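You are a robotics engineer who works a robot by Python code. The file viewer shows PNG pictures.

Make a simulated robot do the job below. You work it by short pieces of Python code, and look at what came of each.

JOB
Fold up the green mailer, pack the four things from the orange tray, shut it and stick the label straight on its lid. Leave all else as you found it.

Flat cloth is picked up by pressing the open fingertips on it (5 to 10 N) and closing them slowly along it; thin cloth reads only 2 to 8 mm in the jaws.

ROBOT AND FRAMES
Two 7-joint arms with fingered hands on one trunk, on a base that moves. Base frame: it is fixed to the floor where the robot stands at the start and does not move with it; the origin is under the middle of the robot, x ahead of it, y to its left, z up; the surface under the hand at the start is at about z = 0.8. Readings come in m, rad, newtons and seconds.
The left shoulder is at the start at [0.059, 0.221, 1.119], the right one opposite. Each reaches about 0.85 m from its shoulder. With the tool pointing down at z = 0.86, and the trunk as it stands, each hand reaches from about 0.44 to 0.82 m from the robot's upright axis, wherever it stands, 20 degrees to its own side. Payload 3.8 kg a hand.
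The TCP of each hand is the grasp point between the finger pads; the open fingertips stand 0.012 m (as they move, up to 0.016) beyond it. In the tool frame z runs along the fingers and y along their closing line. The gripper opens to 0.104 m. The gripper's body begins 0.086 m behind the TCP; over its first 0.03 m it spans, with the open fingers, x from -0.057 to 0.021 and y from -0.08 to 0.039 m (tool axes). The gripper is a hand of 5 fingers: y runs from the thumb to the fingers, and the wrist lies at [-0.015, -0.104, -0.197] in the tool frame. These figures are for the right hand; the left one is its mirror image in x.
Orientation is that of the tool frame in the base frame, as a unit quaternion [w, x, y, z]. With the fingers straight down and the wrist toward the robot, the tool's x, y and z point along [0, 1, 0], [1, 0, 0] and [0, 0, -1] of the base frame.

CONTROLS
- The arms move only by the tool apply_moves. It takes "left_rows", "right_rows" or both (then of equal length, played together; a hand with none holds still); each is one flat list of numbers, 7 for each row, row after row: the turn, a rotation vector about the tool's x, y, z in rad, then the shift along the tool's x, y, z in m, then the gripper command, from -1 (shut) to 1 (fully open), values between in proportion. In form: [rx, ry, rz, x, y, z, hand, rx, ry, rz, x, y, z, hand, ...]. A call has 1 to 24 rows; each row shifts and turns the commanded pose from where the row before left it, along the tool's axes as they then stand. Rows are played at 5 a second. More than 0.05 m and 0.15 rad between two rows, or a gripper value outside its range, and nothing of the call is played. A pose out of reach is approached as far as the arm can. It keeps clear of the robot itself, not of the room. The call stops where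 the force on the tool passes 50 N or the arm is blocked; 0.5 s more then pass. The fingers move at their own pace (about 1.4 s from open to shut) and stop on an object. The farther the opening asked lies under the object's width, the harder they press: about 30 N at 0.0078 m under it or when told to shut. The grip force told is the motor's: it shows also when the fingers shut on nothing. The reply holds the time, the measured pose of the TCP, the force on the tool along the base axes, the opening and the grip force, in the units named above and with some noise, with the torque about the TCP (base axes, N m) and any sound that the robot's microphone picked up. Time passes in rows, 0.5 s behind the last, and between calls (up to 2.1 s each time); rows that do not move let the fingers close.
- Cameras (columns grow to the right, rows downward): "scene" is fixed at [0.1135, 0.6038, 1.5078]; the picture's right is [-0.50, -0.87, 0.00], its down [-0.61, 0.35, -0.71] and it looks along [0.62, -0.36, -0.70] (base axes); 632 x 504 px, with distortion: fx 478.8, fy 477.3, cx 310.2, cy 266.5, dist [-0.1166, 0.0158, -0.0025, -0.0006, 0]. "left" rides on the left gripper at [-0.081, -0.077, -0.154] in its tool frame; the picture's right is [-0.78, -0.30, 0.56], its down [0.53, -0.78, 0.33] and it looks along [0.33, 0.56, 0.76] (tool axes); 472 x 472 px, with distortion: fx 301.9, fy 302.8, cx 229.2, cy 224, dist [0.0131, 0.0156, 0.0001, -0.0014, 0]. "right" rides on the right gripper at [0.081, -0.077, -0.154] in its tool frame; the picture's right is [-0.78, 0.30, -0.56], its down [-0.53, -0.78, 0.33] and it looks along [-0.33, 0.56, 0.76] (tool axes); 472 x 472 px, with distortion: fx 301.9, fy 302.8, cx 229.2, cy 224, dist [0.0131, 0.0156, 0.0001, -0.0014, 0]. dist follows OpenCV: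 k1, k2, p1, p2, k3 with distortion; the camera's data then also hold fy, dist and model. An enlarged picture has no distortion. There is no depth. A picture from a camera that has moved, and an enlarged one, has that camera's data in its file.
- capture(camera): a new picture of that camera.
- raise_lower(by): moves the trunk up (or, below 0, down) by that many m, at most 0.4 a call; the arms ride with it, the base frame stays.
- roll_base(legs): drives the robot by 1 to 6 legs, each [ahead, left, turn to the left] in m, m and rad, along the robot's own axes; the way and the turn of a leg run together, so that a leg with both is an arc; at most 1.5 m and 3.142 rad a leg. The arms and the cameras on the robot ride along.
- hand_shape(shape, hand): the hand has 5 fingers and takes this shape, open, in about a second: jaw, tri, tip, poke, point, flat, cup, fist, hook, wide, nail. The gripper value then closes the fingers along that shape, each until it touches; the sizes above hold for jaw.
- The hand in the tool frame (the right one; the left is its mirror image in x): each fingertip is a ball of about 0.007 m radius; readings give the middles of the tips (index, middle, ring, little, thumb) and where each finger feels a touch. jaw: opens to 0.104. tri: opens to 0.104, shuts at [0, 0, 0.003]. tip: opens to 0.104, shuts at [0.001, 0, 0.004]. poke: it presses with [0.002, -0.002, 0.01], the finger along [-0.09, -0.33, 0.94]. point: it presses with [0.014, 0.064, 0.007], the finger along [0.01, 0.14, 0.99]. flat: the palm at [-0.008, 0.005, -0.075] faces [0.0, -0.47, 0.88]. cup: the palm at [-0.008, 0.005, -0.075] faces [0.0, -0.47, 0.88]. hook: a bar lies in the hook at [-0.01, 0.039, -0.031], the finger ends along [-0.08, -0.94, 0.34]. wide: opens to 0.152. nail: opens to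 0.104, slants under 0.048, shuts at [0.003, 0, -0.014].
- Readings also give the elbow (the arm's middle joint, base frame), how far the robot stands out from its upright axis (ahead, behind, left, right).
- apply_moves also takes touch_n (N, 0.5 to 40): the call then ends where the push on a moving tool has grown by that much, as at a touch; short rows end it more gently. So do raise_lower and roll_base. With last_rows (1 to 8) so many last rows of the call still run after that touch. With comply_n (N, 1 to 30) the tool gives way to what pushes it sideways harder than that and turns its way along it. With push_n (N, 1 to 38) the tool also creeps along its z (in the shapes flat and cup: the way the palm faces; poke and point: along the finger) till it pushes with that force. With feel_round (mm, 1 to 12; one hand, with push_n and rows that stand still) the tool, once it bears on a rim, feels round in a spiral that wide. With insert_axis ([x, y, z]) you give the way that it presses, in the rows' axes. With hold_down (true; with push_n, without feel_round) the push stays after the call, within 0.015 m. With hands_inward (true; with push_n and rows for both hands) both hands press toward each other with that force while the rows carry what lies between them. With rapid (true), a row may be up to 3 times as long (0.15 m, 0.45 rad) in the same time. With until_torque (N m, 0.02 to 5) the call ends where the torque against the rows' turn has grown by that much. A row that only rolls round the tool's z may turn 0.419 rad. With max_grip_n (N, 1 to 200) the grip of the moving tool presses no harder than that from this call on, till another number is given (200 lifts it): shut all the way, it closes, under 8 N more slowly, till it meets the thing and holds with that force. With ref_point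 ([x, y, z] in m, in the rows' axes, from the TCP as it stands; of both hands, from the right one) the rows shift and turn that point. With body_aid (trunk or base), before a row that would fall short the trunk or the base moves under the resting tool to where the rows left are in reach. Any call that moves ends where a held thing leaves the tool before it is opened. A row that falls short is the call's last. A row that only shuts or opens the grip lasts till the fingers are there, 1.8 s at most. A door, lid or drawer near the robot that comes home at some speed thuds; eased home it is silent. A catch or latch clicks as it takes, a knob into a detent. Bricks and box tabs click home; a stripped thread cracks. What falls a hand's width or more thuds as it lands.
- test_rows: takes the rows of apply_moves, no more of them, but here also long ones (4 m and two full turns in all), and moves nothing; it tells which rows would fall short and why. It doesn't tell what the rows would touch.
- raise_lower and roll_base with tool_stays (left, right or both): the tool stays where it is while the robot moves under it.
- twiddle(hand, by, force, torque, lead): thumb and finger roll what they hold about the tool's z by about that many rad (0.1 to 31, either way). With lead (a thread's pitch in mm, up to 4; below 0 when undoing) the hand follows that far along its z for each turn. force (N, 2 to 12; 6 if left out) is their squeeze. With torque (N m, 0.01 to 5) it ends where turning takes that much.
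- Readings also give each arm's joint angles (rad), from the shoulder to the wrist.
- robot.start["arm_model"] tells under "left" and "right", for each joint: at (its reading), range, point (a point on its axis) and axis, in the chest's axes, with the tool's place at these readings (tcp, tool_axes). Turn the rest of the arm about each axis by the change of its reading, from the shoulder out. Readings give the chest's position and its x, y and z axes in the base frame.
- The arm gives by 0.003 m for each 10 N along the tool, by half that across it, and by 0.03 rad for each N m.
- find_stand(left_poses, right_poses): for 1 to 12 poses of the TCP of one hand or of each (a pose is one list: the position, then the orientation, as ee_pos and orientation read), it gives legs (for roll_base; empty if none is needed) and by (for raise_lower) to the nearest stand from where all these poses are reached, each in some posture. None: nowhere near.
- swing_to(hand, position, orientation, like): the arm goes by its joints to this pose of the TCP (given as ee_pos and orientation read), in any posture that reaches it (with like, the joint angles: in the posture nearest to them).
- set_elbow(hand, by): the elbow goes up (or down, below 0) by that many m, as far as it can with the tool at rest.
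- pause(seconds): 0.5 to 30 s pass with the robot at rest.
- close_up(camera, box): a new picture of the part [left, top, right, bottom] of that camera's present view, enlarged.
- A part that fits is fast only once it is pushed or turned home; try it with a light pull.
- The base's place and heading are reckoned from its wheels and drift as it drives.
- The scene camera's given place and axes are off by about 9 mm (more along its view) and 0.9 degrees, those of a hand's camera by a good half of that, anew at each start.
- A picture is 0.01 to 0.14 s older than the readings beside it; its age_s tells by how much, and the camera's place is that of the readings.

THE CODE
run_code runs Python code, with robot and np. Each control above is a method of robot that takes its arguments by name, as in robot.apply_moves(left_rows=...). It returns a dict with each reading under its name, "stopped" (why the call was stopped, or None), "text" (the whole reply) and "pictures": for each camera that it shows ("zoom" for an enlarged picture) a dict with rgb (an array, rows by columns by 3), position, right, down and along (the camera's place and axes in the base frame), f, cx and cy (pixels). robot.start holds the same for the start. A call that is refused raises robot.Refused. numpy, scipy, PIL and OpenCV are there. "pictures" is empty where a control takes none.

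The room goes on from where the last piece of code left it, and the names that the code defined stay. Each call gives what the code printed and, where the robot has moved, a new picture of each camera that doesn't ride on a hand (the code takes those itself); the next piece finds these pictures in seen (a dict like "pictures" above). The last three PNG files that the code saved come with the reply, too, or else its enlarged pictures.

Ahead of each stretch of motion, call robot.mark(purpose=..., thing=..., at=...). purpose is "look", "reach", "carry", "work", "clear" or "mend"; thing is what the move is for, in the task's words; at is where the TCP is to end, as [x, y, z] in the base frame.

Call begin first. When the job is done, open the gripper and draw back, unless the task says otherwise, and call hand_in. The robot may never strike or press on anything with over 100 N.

Request:
begin()

```text
The code runs in /workdir/runs/start0.
time_s: 0.0
left_ee_pos: [0.3541, 0.4588, 0.9723]
left_orientation: [0.0, 0.707, 0.707, -0.001]
left_ft_force: [0.4, 0.1, -0.2]
left_torque: [0.01, 0.0, 0.03]
left_gripper_width: 0.1038
left_finger_force: 0.1
left_shape: jaw
left_fingertips: [[-0.0052, 0.0576, 0.0025], [0.0113, 0.06, 0.0035], [0.0273, 0.0606, 0.0003], [0.044, 0.0568, -0.0191], [-0.0002, -0.0586, 0.0021]]
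left_joint angles: [-0.099, 0.775, 0.976, 2.262, 1.157, -1.777, -0.01]
left_elbow: [0.025, 0.4437, 0.9311]
right_ee_pos: [0.5508, 0.0552, 1.0218]
right_orientation: [-0.001, 0.707, 0.708, 0.0]
right_ft_force: [0.9, 0.4, -0.4]
right_torque: [-0.02, 0.0, 0.04]
right_gripper_width: 0.1035
right_finger_force: 0.0
right_shape: jaw
right_fingertips: [[0.0056, 0.0582, 0.0019], [-0.0109, 0.0595, 0.0038], [-0.0279, 0.0589, -0.0002], [-0.0424, 0.0567, -0.0192], [0.0002, -0.0588, 0.0024]]
right_joint angles: [1.817, 0.25, -1.37, 1.585, -2.122, 1.614, -1.876]
right_elbow: [0.349, -0.2624, 1.1469]
trunk travel left (down, up): [-0.2, 0.256]
robot x, y, heading: [0.0025, -0.0007, 0.002]
stands out: [0.627, 0.316, 0.521, 0.33]
chest position: [0.0201, 0.0019, 1.126]
chest axes: [[0.9851, 0.0, -0.1721], [0.0, 1.0, -0.0001], [0.1721, 0.0001, 0.9851]]
at 0 s; pictures: scene
```

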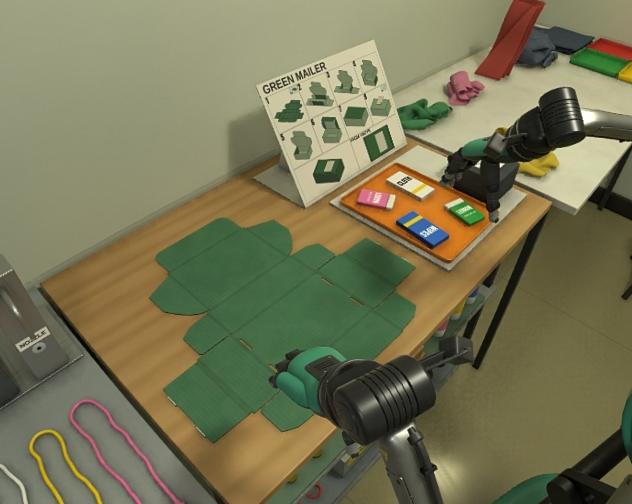

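```python
import json
from PIL import Image
print(robot.start.keys())
print({k:v for k,v in robot.start['pictures']['scene'].items() if k!='rgb'})
print(json.dumps(robot.start['arm_model'],default=str)[:3000])
r=robot.close_up(camera='scene',box=[250,30,420,210])
Image.fromarray(r['pictures']['zoom']['rgb']).save('card.png')
r=robot.close_up(camera='scene',box=[130,190,440,460])
Image.fromarray(r['pictures']['zoom']['rgb']).save('blank.png')
r=robot.close_up(camera='scene',box=[320,120,560,290])
Image.fromarray(r['pictures']['zoom']['rgb']).save('tray.png')
print(r['text'])
```

```text
dict_keys(['stopped', 'text', 'time_s', 'left_ee_pos', 'left_orientation', 'left_ft_force', 'left_torque', 'left_gripper_width', 'left_finger_force', 'left_shape', 'left_fingertips', 'left_joint angles', 'left_elbow', 'right_ee_pos', 'right_orientation', 'right_ft_force', 'right_torque', 'right_gripper_width', 'right_finger_force', 'right_shape', 'right_fingertips', 'right_joint angles', 'right_elbow', 'trunk travel left (down, up)', 'robot x, y, heading', 'stands out', 'chest position', 'chest axes', 'pictures', 'arm_model'])
{'position': array([0.1135, 0.6038, 1.5078]), 'right': array([-0.5011, -0.8654,  0.    ]), 'down': array([-0.6066,  0.3513, -0.7132]), 'along': array([ 0.6172, -0.3574, -0.701 ]), 'f': 478.8, 'cx': 310.2, 'cy': 266.5, 'fy': 477.3, 'dist': array([-0.1166,  0.0158, -0.0025, -0.0006,  0.    ]), 'model': 'radial', 'age_s': 0.102}
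{"left": {"at": [-0.10018, 0.77562, 0.97564, 2.2616, 1.15733, -1.77605, -0.00977], "range": [[-1.15192, 2.96706], [-0.40143, 2.56563], [-2.56563, 2.56563], [0.03491, 2.51327], [-2.86234, 2.86234], [-2.00713, 2.00713], [-3.00197, 3.00197]], "point": [[0.0397, 0.1519, 0.0002], [0.0397, 0.221, 0.0002], [0.0335, 0.2823, -0.062], [0.0371, 0.443, -0.1918], [0.1017, 0.471, -0.1085], [0.2176, 0.4732, 0.082], [0.2578, 0.4731, 0.0445]], "axis": [[0.0, -1.0, -0.0001], [0.995, 0.0, -0.0998], [0.0712, -0.7003, 0.7103], [0.7848, -0.4002, -0.4733], [-0.5199, -0.0094, -0.8542], [0.0065, -1.0, 0.0071], [-0.7303, 0.0001, 0.6831]], "slides": [false, false, false, false, false, false, false], "tcp": [0.3544, 0.4581, -0.0943], "tool_axes": [[0.0002, 1.0, 0.0], [0.9851, -0.0002, 0.1721], [0.1721, -0.0001, -0.9851]]}, "right": {"at": [1.81724, 0.24976, -1.36991, 1.58528, -2.12284, 1.61513, -1.87571], "range": [[-1.15192, 2.96706], [-0.40143, 2.56563], [-2.56563, 2.56563], [0.03491, 2.51327], [-2.86234, 2.86234], [-2.00713, 2.00713], [-3.00197, 3.00197]], "point": [[0.0397, -0.1522, 0.0002], [0.0397, -0.2212, 0.0002], [0.122, -0.2429, 0.0209], [0.3196, -0.2653, 0.0767], [0.3656, -0.1722, 0.11], [0.4041, 0.0403, 0.1656], [0.4442, 0.0403, 0.128]], "axis": [[0.0, -1.0, -0.0001], [0.2441, 0.0001, -0.9697], [0.9397, -0.2471, 0.2365], [-0.287, -0.1935, 0.9382], [0.1725, 0.9529, 0.2494], [-0.6518, 0.3002, -0.6964], [0.7301, 0.0001, -0.6833]], "slides": [false, false, false, false, false, false, false], "tcp": [0.5409, 0.0553, -0.0107], "tool_axes": [[0.0, 1.0, 0.0001], [0.9851, 0.0, 0.1719], [0.1719, 0.0001, -0.9851]]}}
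2.51 times; it has an f, cx and cy of its own
at 0 s; pictures: card.png, blank.png, tray.png
```

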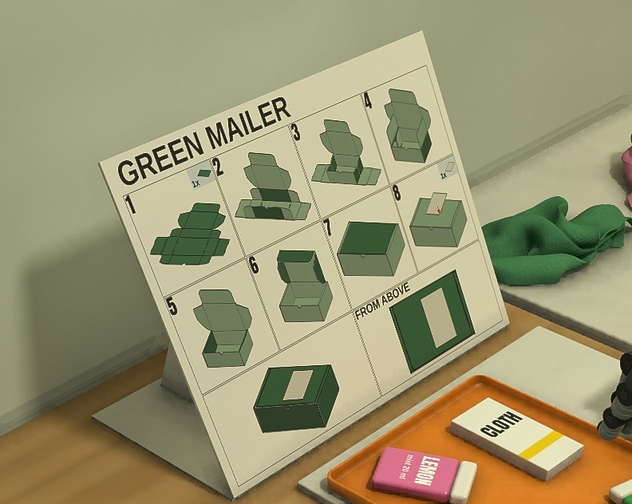

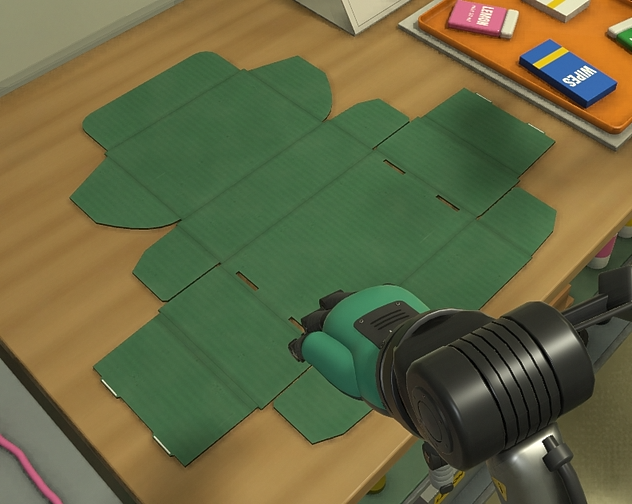

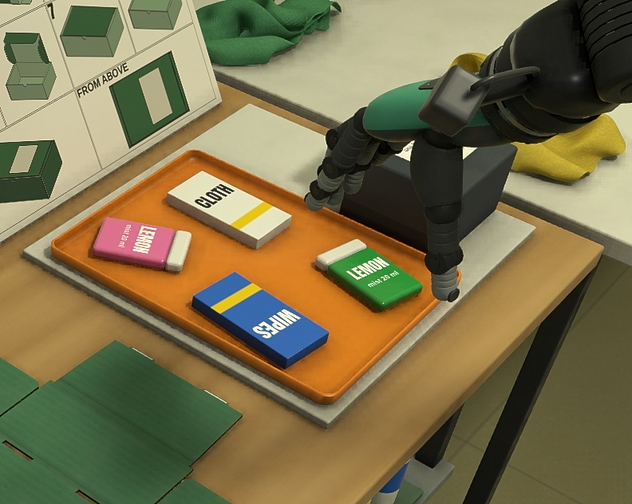

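```python
r=robot.close_up(camera='scene',box=[268,70,348,150])
Image.fromarray(r['pictures']['zoom']['rgb']).save('card1.png')
r=robot.close_up(camera='scene',box=[325,48,405,128])
Image.fromarray(r['pictures']['zoom']['rgb']).save('card2.png')
r=robot.close_up(camera='scene',box=[285,105,405,195])
Image.fromarray(r['pictures']['zoom']['rgb']).save('card3.png')
```

```text
at 0 s; pictures: card1.png, card2.png, card3.png
```

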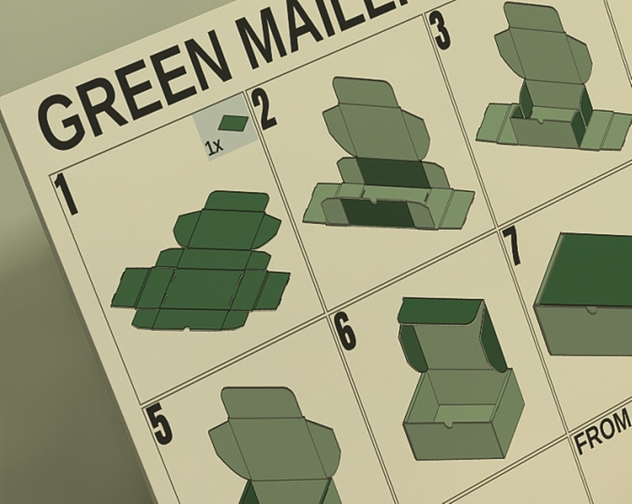

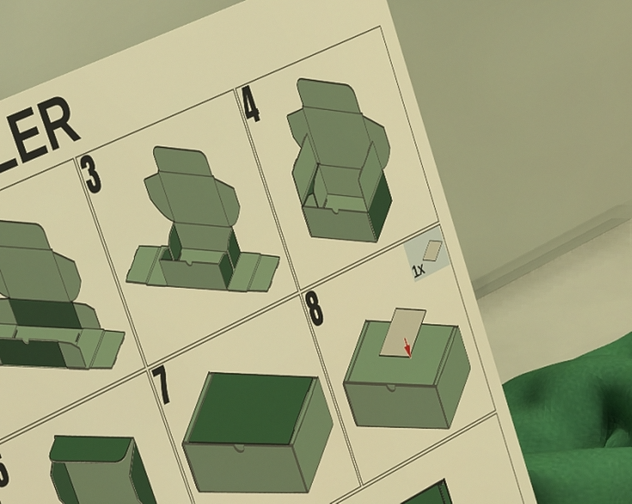

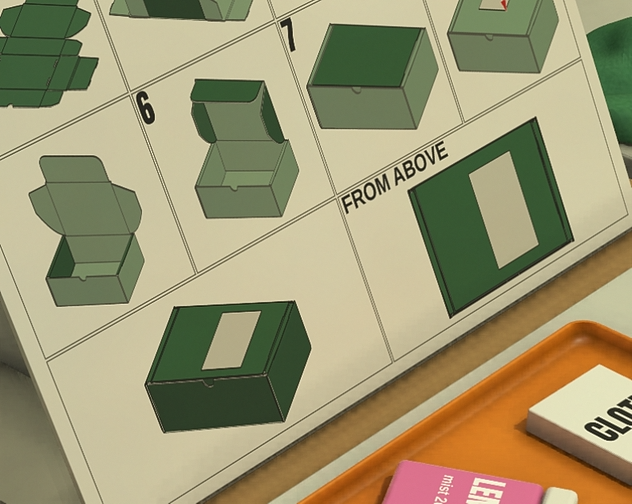

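```python
r=robot.capture(camera='left'); L0=r['pictures']['left']
Image.fromarray(L0['rgb']).resize((944,944),Image.LANCZOS).save('l.png')
r=robot.capture(camera='right'); R0=r['pictures']['right']
Image.fromarray(R0['rgb']).resize((944,944),Image.LANCZOS).save('r.png')
print({k:v for k,v in L0.items() if k!='rgb'});print({k:v for k,v in R0.items() if k!='rgb'})
```

```text
{'position': array([0.2754, 0.3778, 1.1255]), 'right': array([-0.2958, -0.7761, -0.557 ]), 'down': array([-0.7768,  0.5347, -0.3326]), 'along': array([ 0.556 ,  0.3343, -0.7611]), 'f': 301.9, 'cx': 229.2, 'cy': 224.0, 'fy': 302.8, 'dist': array([ 0.0131,  0.0156,  0.0001, -0.0014,  0.    ]), 'model': 'radial', 'age_s': 0.084}
{'position': array([0.4747, 0.1366, 1.1761]), 'right': array([ 0.2961, -0.7763,  0.5566]), 'down': array([-0.7768, -0.5347, -0.3325]), 'along': array([ 0.5557, -0.3339, -0.7614]), 'f': 301.9, 'cx': 229.2, 'cy': 224.0, 'fy': 302.8, 'dist': array([ 0.0131,  0.0156,  0.0001, -0.0014,  0.    ]), 'model': 'radial', 'age_s': 0.091}
at 0 s; pictures: l.png, r.png
```

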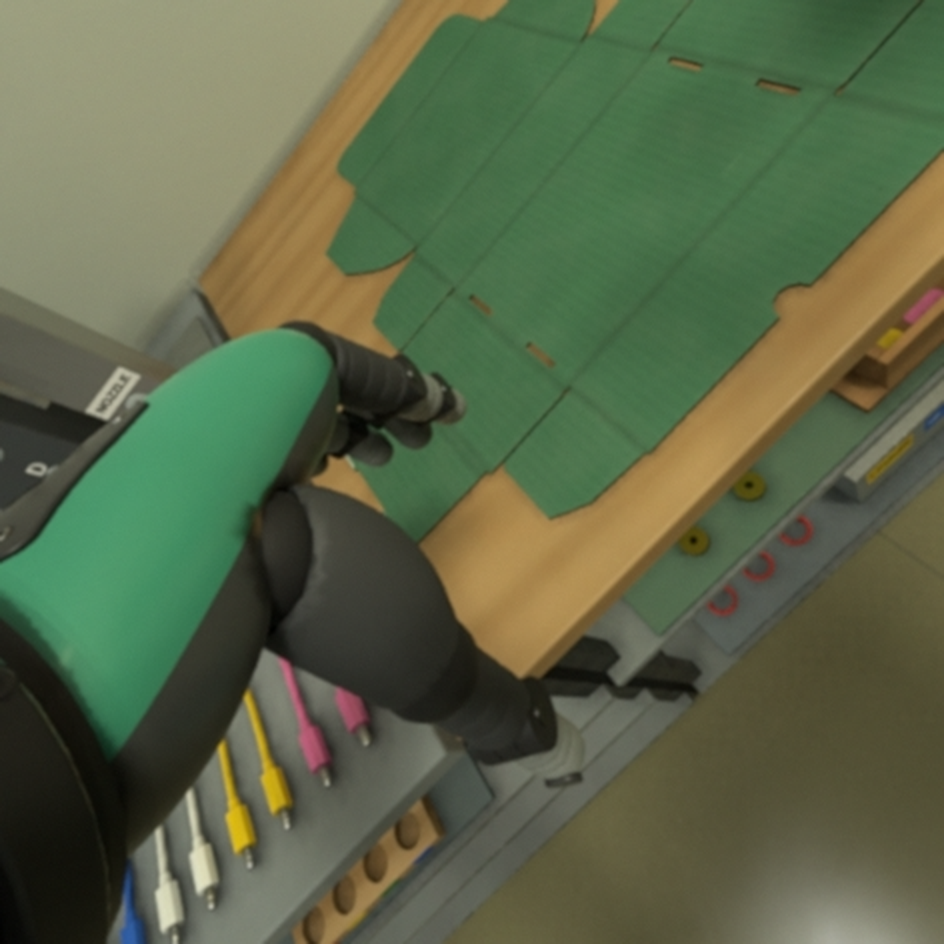

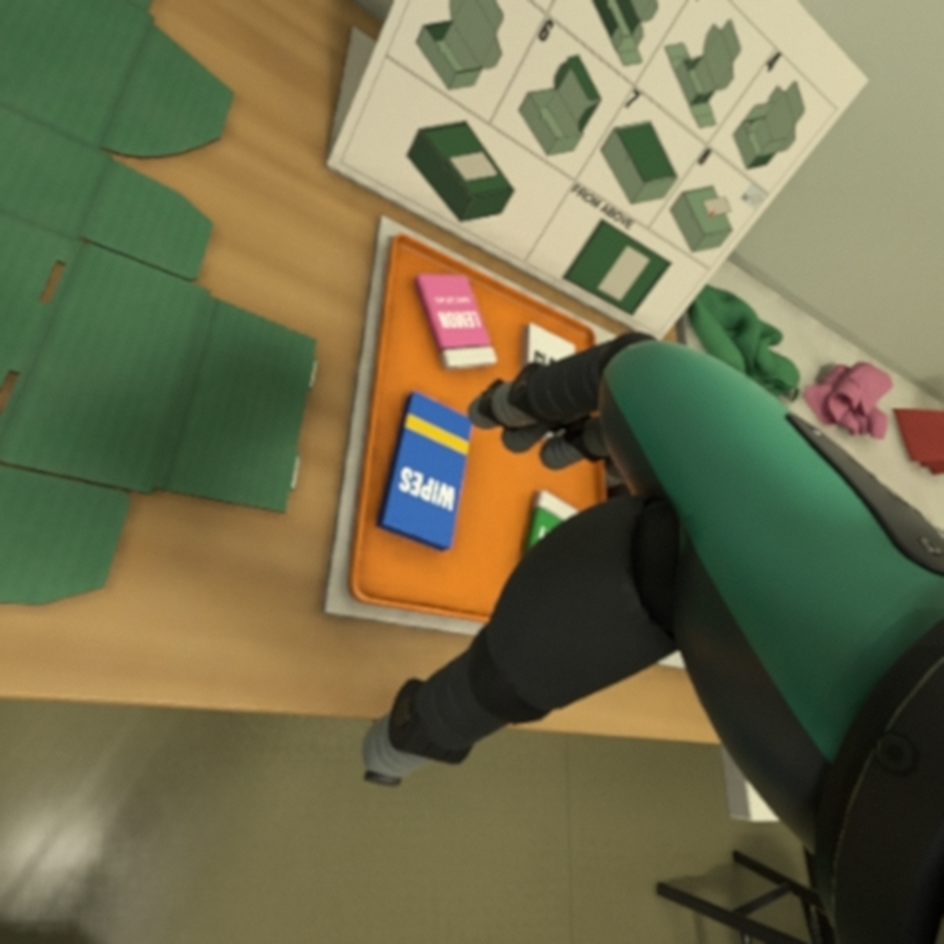

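```python
import cv2
from scipy.spatial.transform import Rotation as Rot
def Kof(p):
    return np.array([[p['f'],0,p['cx']],[0,p.get('fy',p['f']),p['cy']],[0,0,1.]])
def Dof(p):
    d=p.get('dist',None)
    return np.zeros(5) if d is None else np.array(d,float)
def Rof(p): return np.array([p['right'],p['down'],p['along']],float)
def proj(p,P):
    P=np.atleast_2d(np.array(P,float))
    Q=(P-np.array(p['position']))@Rof(p).T
    x=Q[:,0]/Q[:,2];y=Q[:,1]/Q[:,2]
    k1,k2,p1,p2,k3=Dof(p); r2=x*x+y*y
    s=1+k1*r2+k2*r2**2+k3*r2**3
    xd=x*s+2*p1*x*y+p2*(r2+2*x*x); yd=y*s+p1*(r2+2*y*y)+2*p2*x*y
    K=Kof(p)
    return np.stack([K[0,0]*xd+K[0,2],K[1,1]*yd+K[1,2]],1)
def ray(p,uv):
    n=cv2.undistortPoints(np.array(uv,float).reshape(-1,1,2),Kof(p),Dof(p)).reshape(-1,2)
    d=np.c_[n,np.ones(len(n))]@Rof(p)
    return d/np.linalg.norm(d,axis=1,keepdims=True)
def onz(p,uv,z):
    d=ray(p,uv); o=np.array(p['position'])
    return o+d*((z-o[2])/d[:,2:3])
def tri(obs):
    A=np.zeros((3,3));b=np.zeros(3)
    for p,uv in obs:
        d=ray(p,uv)[0];M=np.eye(3)-np.outer(d,d);A+=M;b+=M@np.array(p['position'])
    X=np.linalg.solve(A,b)
    return X,[np.round(proj(p,X)[0]-np.array(uv),1) for p,uv in obs]
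def topdown(p,z,x0,x1,y0,y1,res=0.001,grid=0.05):
    xs=np.arange(x1,x0,-res);ys=np.arange(y1,y0,-res)
    X,Y=np.meshgrid(xs,ys,indexing='ij')
    uv=proj(p,np.stack([X.ravel(),Y.ravel(),np.full(X.size,z)],1)).reshape(*X.shape,2).astype(np.float32)
    im=cv2.remap(p['rgb'],uv[...,0],uv[...,1],cv2.INTER_CUBIC)
    im=np.ascontiguousarray(im)
    if grid:
        for gx in np.arange(np.ceil(x0/grid)*grid,x1,grid):
            r=int(round((x1-gx)/res)); cv2.line(im,(0,r),(12,r),(255,255,255),1); cv2.putText(im,'%.2f'%gx,(14,r+4),0,0.4,(255,255,255),1)
            for gy in np.arange(np.ceil(y0/grid)*grid,y1,grid):
                c=int(round((y1-gy)/res)); cv2.drawMarker(im,(c,r),(255,255,255),cv2.MARKER_CROSS,5,1)
        for gy in np.arange(np.ceil(y0/grid)*grid,y1,grid):
            c=int(round((y1-gy)/res)); cv2.putText(im,'%.2f'%gy,(c-14,12),0,0.4,(255,255,255),1)
    return im
S0=robot.start['pictures']['scene']
Zb=robot.close_up(camera='scene',box=[130,190,440,460])['pictures']['zoom']
print({k:v for k,v in Zb.items() if k!='rgb'},Zb['rgb'].shape)
# slots
def h(u,v): return ((u+.5)/2-.5,(v+.5)/2-.5)
print(tri([(Zb,(394,167)),(L0,h(686,64)),(R0,h(54,282))]))
print(tri([(Zb,(448,203)),(L0,h(778,87))]))
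print(tri([(Zb,(247,281)),(L0,h(481,305))]))
print(tri([(Zb,(311,443)),(L0,h(553,518))]))
print(tri([(Zb,(555,142)),(R0,h(286,512))]))
print(tri([(Zb,(464,88)),(R0,h(316,339))]))
print(tri([(Zb,(70,198)),(L0,h(328,254))]))
```

```text
{'position': array([0.1135, 0.6038, 1.5078]), 'right': array([-0.5011, -0.8654,  0.    ]), 'down': array([-0.6066,  0.3513, -0.7132]), 'along': array([ 0.6172, -0.3574, -0.701 ]), 'f': 861.7, 'cx': 363.9, 'cy': 140.2, 'age_s': 0.102} (504, 632, 3)
(array([0.67158459, 0.24915991, 0.81031882]), [array([-5.6,  4. ]), array([ 2. , -7.2]), array([-0.8,  3.2])])
(array([0.58468296, 0.23377225, 0.82367726]), [array([-3.8,  6. ]), array([ 3.3, -7.6])])
(array([0.5996774 , 0.45378465, 0.82039425]), [array([-0.5,  6.3]), array([-0.7, -4.2])])
(array([0.42473393, 0.47322711, 0.8186958 ]), [array([1.6, 3.8]), array([-1.4, -2.5])])
(array([0.61139697, 0.07210839, 0.8249538 ]), [array([-5.1, -3.4]), array([-0.6,  5.7])])
(array([0.72574238, 0.11405389, 0.83664887]), [array([-1.6, -2.3]), array([-1. ,  2.3])])
(array([0.80145974, 0.57215816, 0.80937489]), [array([-1.6,  7.1]), array([-0.6, -4.1])])
at 0 s; pictures: 010_zoom.png
```

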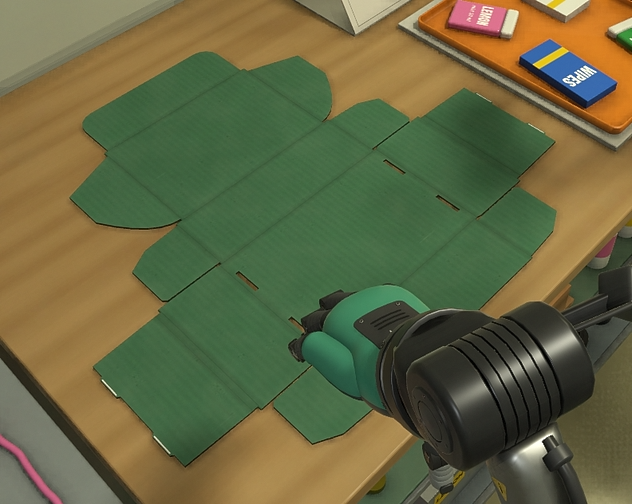

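```python
Image.fromarray(topdown(S0,0.80,0.33,1.05,-0.35,0.80,0.001)).save('tS.png')
Image.fromarray(topdown(L0,0.80,0.33,1.05,-0.35,0.80,0.001)).save('tL.png')
Image.fromarray(topdown(R0,0.80,0.33,1.05,-0.35,0.80,0.001)).save('tR.png')
```

```text
at 0 s; pictures: tS.png, tL.png, tR.png
```

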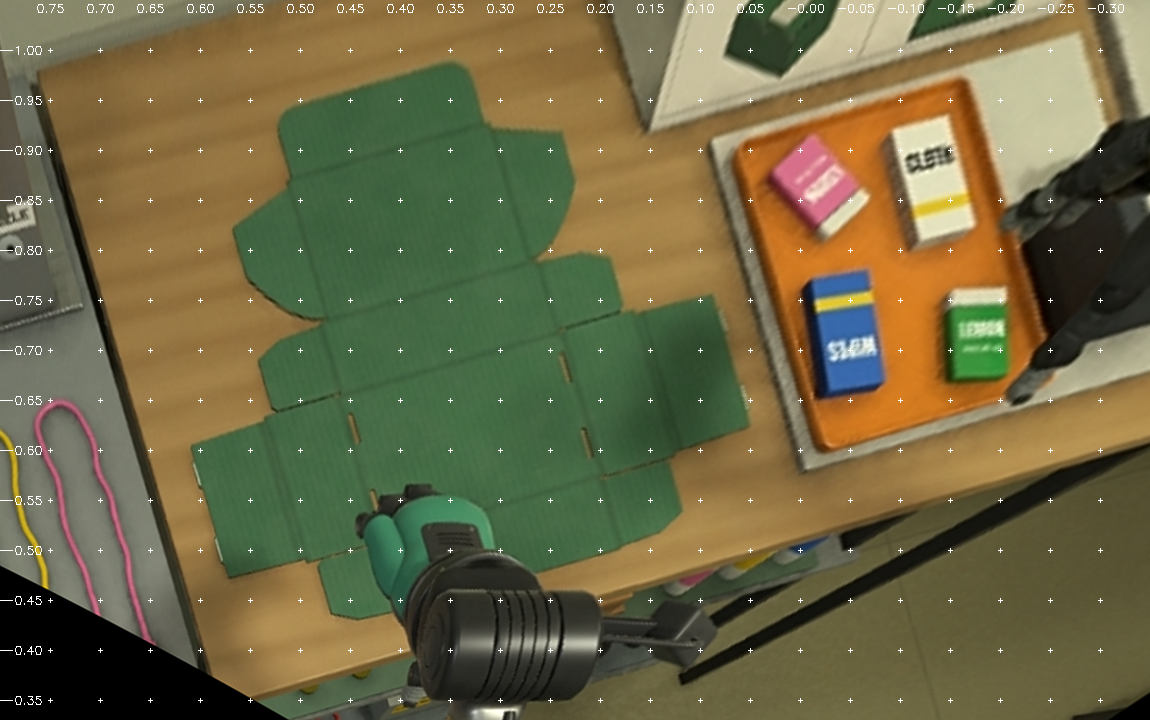

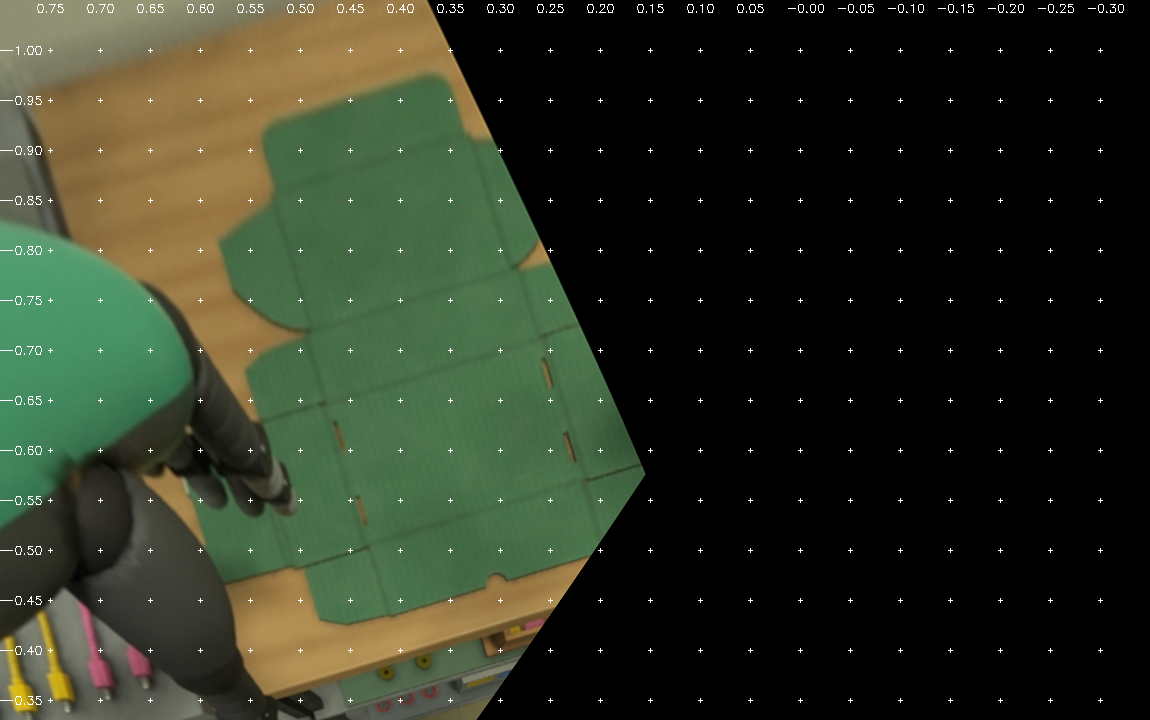

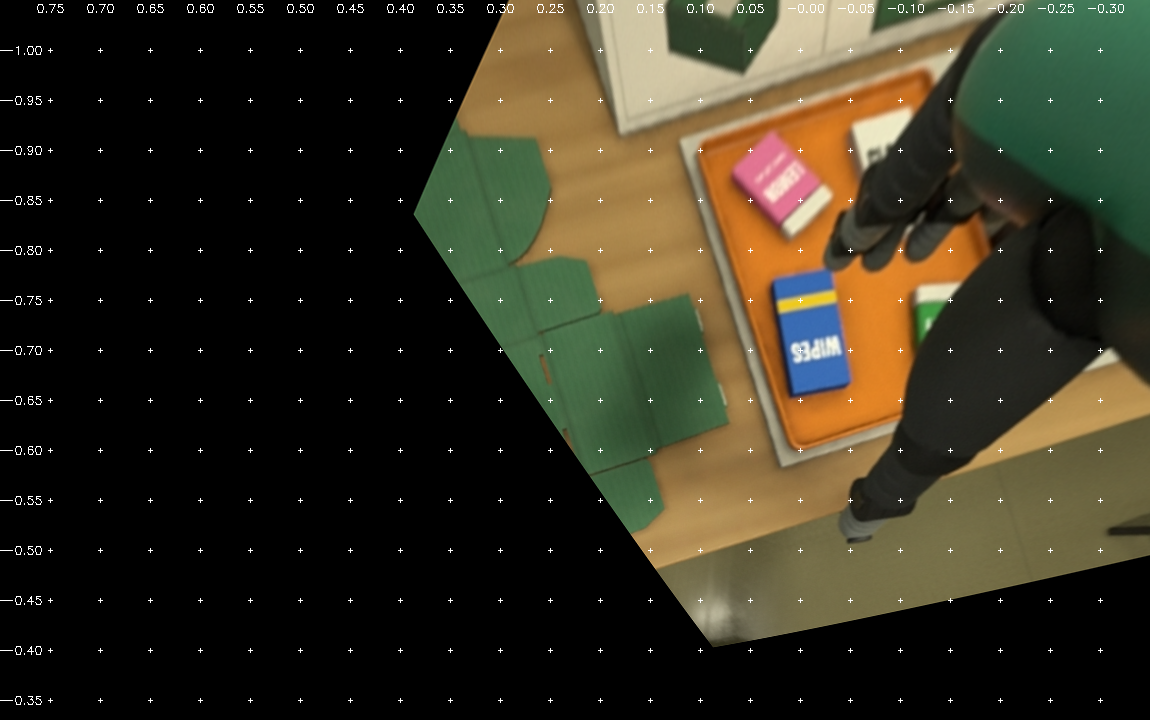

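```python
def zoom(cam,box,name=None,scale=1):
    p=robot.close_up(camera=cam,box=[int(b) for b in box])['pictures']['zoom']
    if name:
        im=Image.fromarray(p['rgb'])
        if scale!=1: im=im.resize((int(im.width*scale),int(im.height*scale)),Image.LANCZOS)
        im.save(name)
    return p
Za=zoom('scene',[155,335,275,450],'a.png',1.5)
Zb2=zoom('scene',[140,250,250,360],'b.png',1.5)
Zc=zoom('scene',[310,228,425,340],'c.png',1.5)
```

```text
at 0 s; pictures: a.png, b.png, c.png
```

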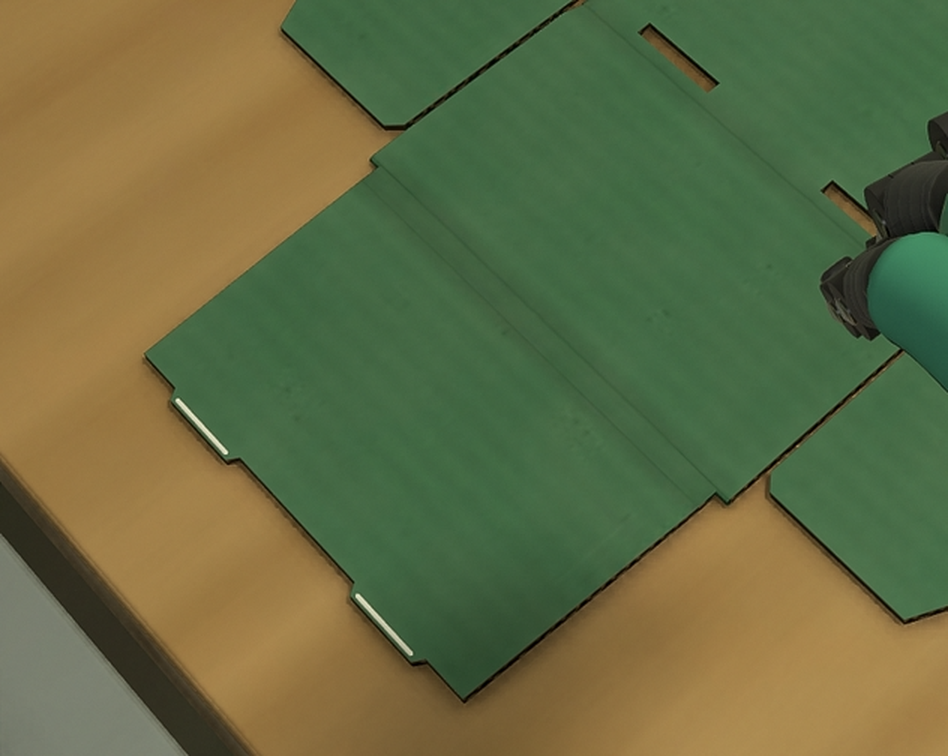

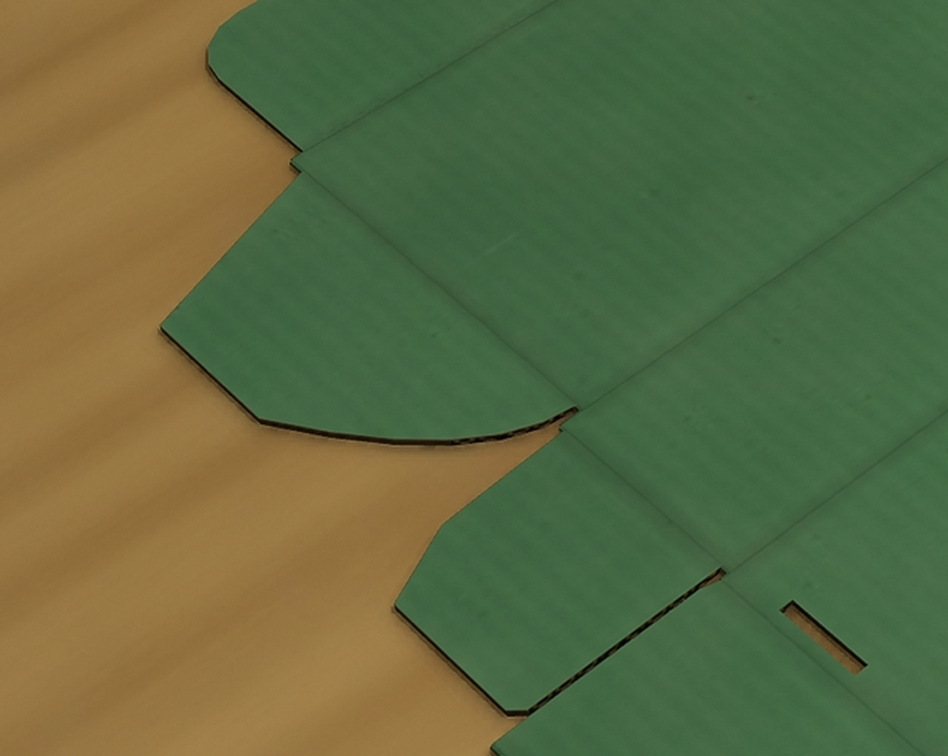

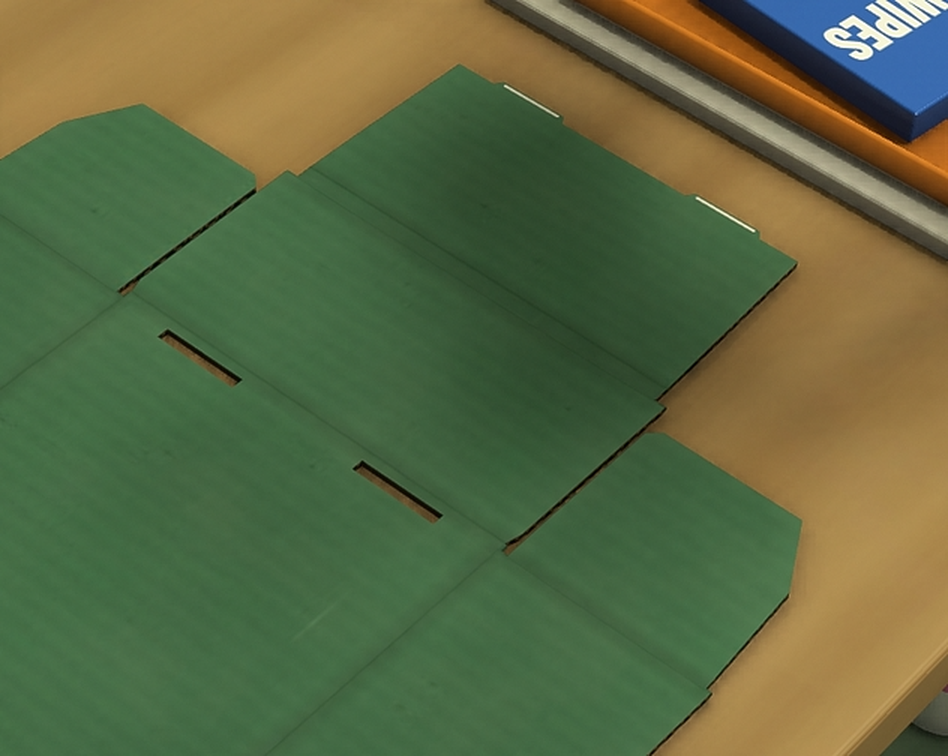

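```python
La=zoom('left',[225,160,365,300],'a.png',2)
Lb=zoom('left',[330,20,470,160],'b.png',2)
Ra=zoom('right',[30,130,180,280],'c.png',2)
```

```text
at 0 s; pictures: a.png, b.png, c.png
```

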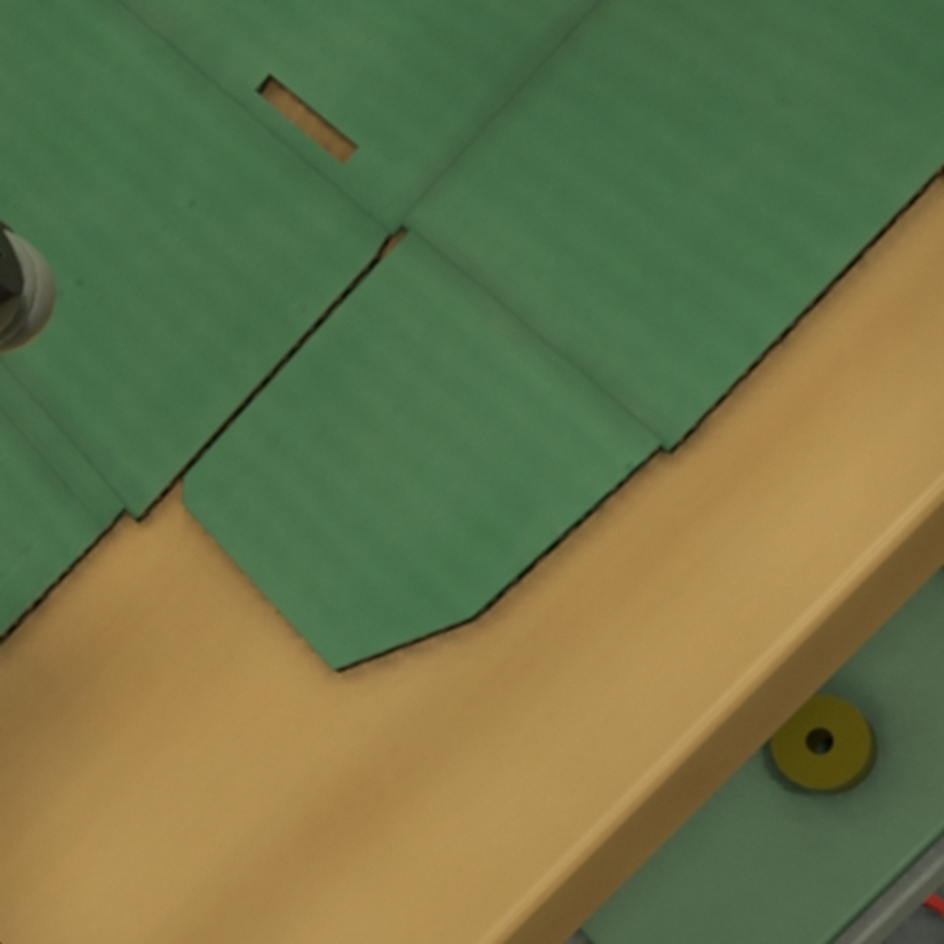

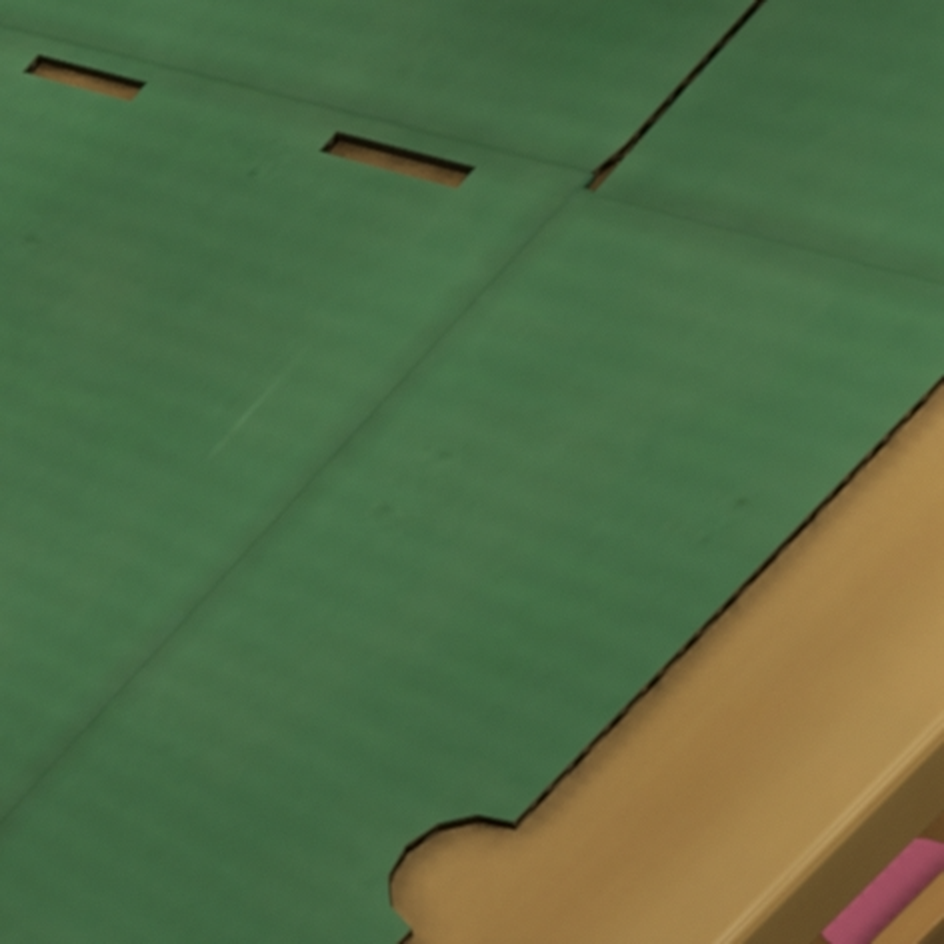

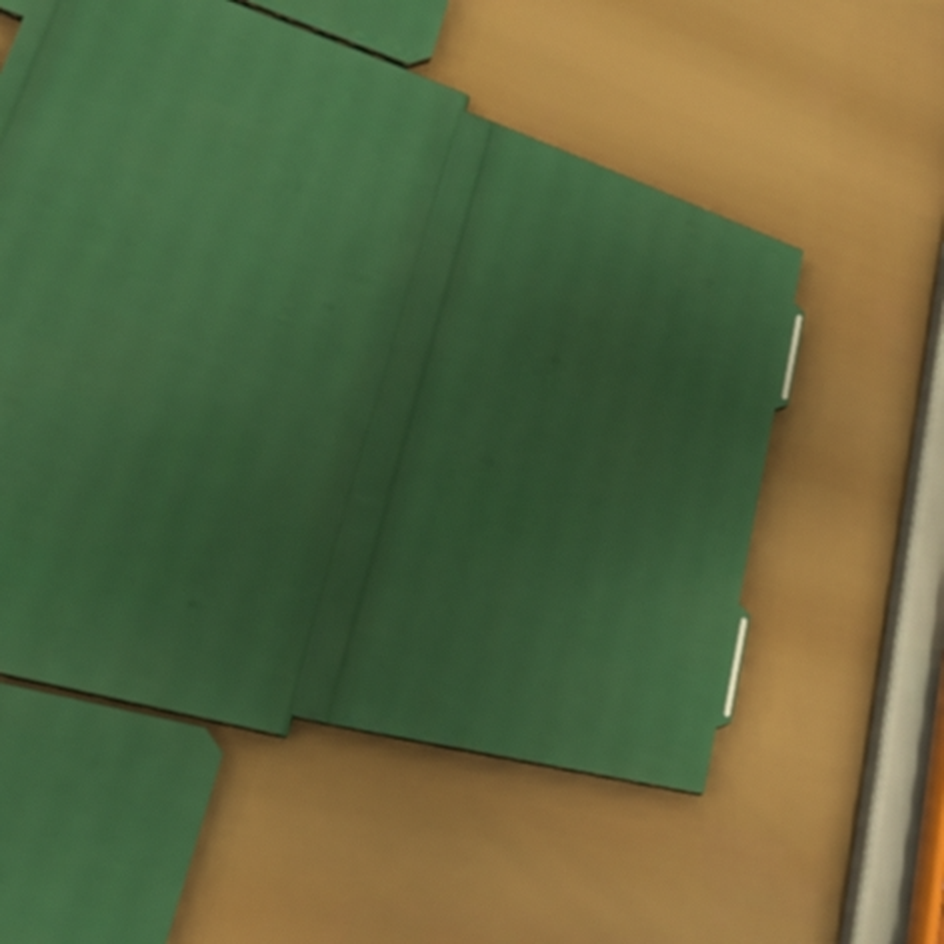

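```python
Lc=zoom('left',[150,50,290,190],'a.png',2)
Ld=zoom('left',[205,0,345,140],'b.png',2)
Rb=zoom('right',[0,0,160,160],'c.png',2)
```

```text
at 0 s; pictures: a.png, b.png, c.png
```

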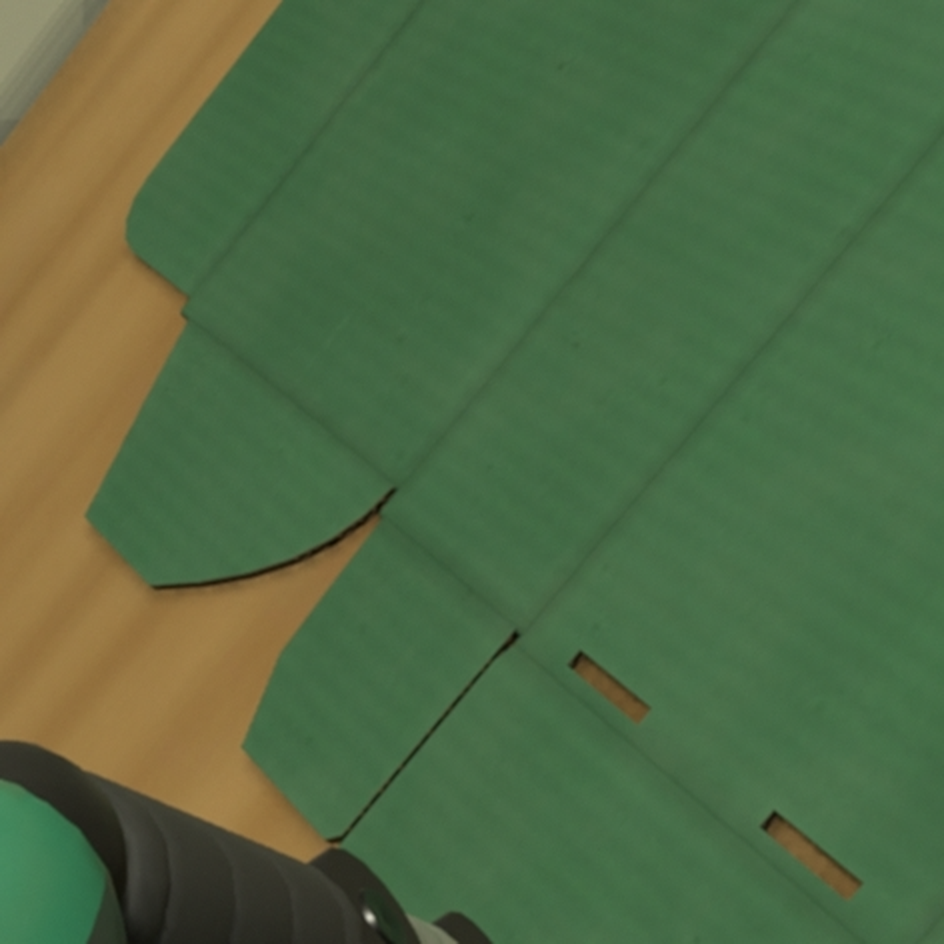

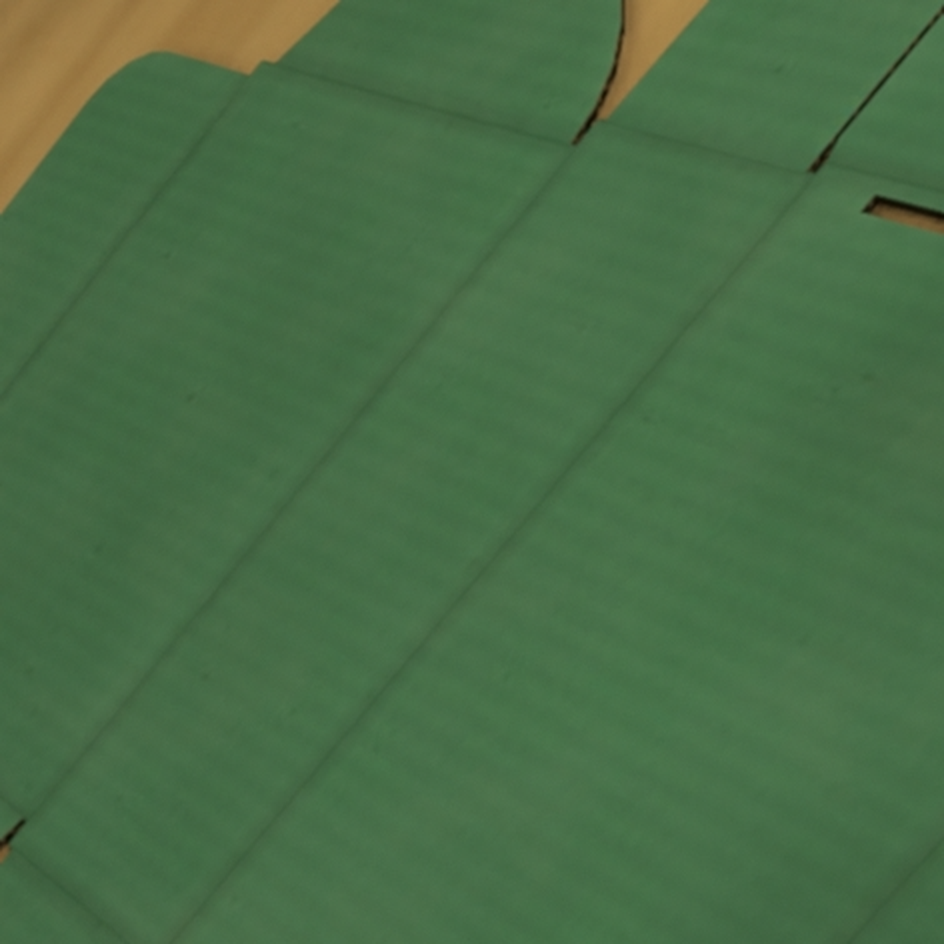

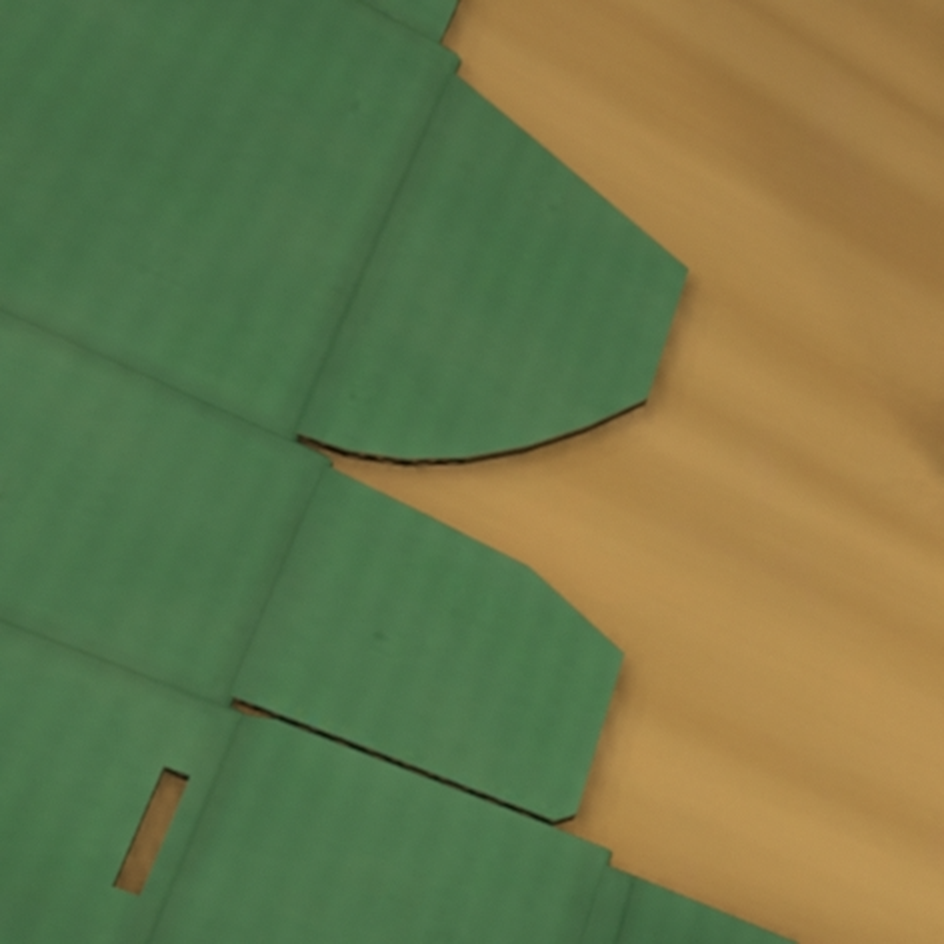

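```python
Zd=zoom('scene',[195,195,335,305],'a.png',1.5)
Ze=zoom('scene',[425,145,535,235],'b.png',1.5)
Rc=zoom('right',[0,180,160,340],'c.png',2)
```

```text
at 0 s; pictures: a.png, b.png, c.png
```

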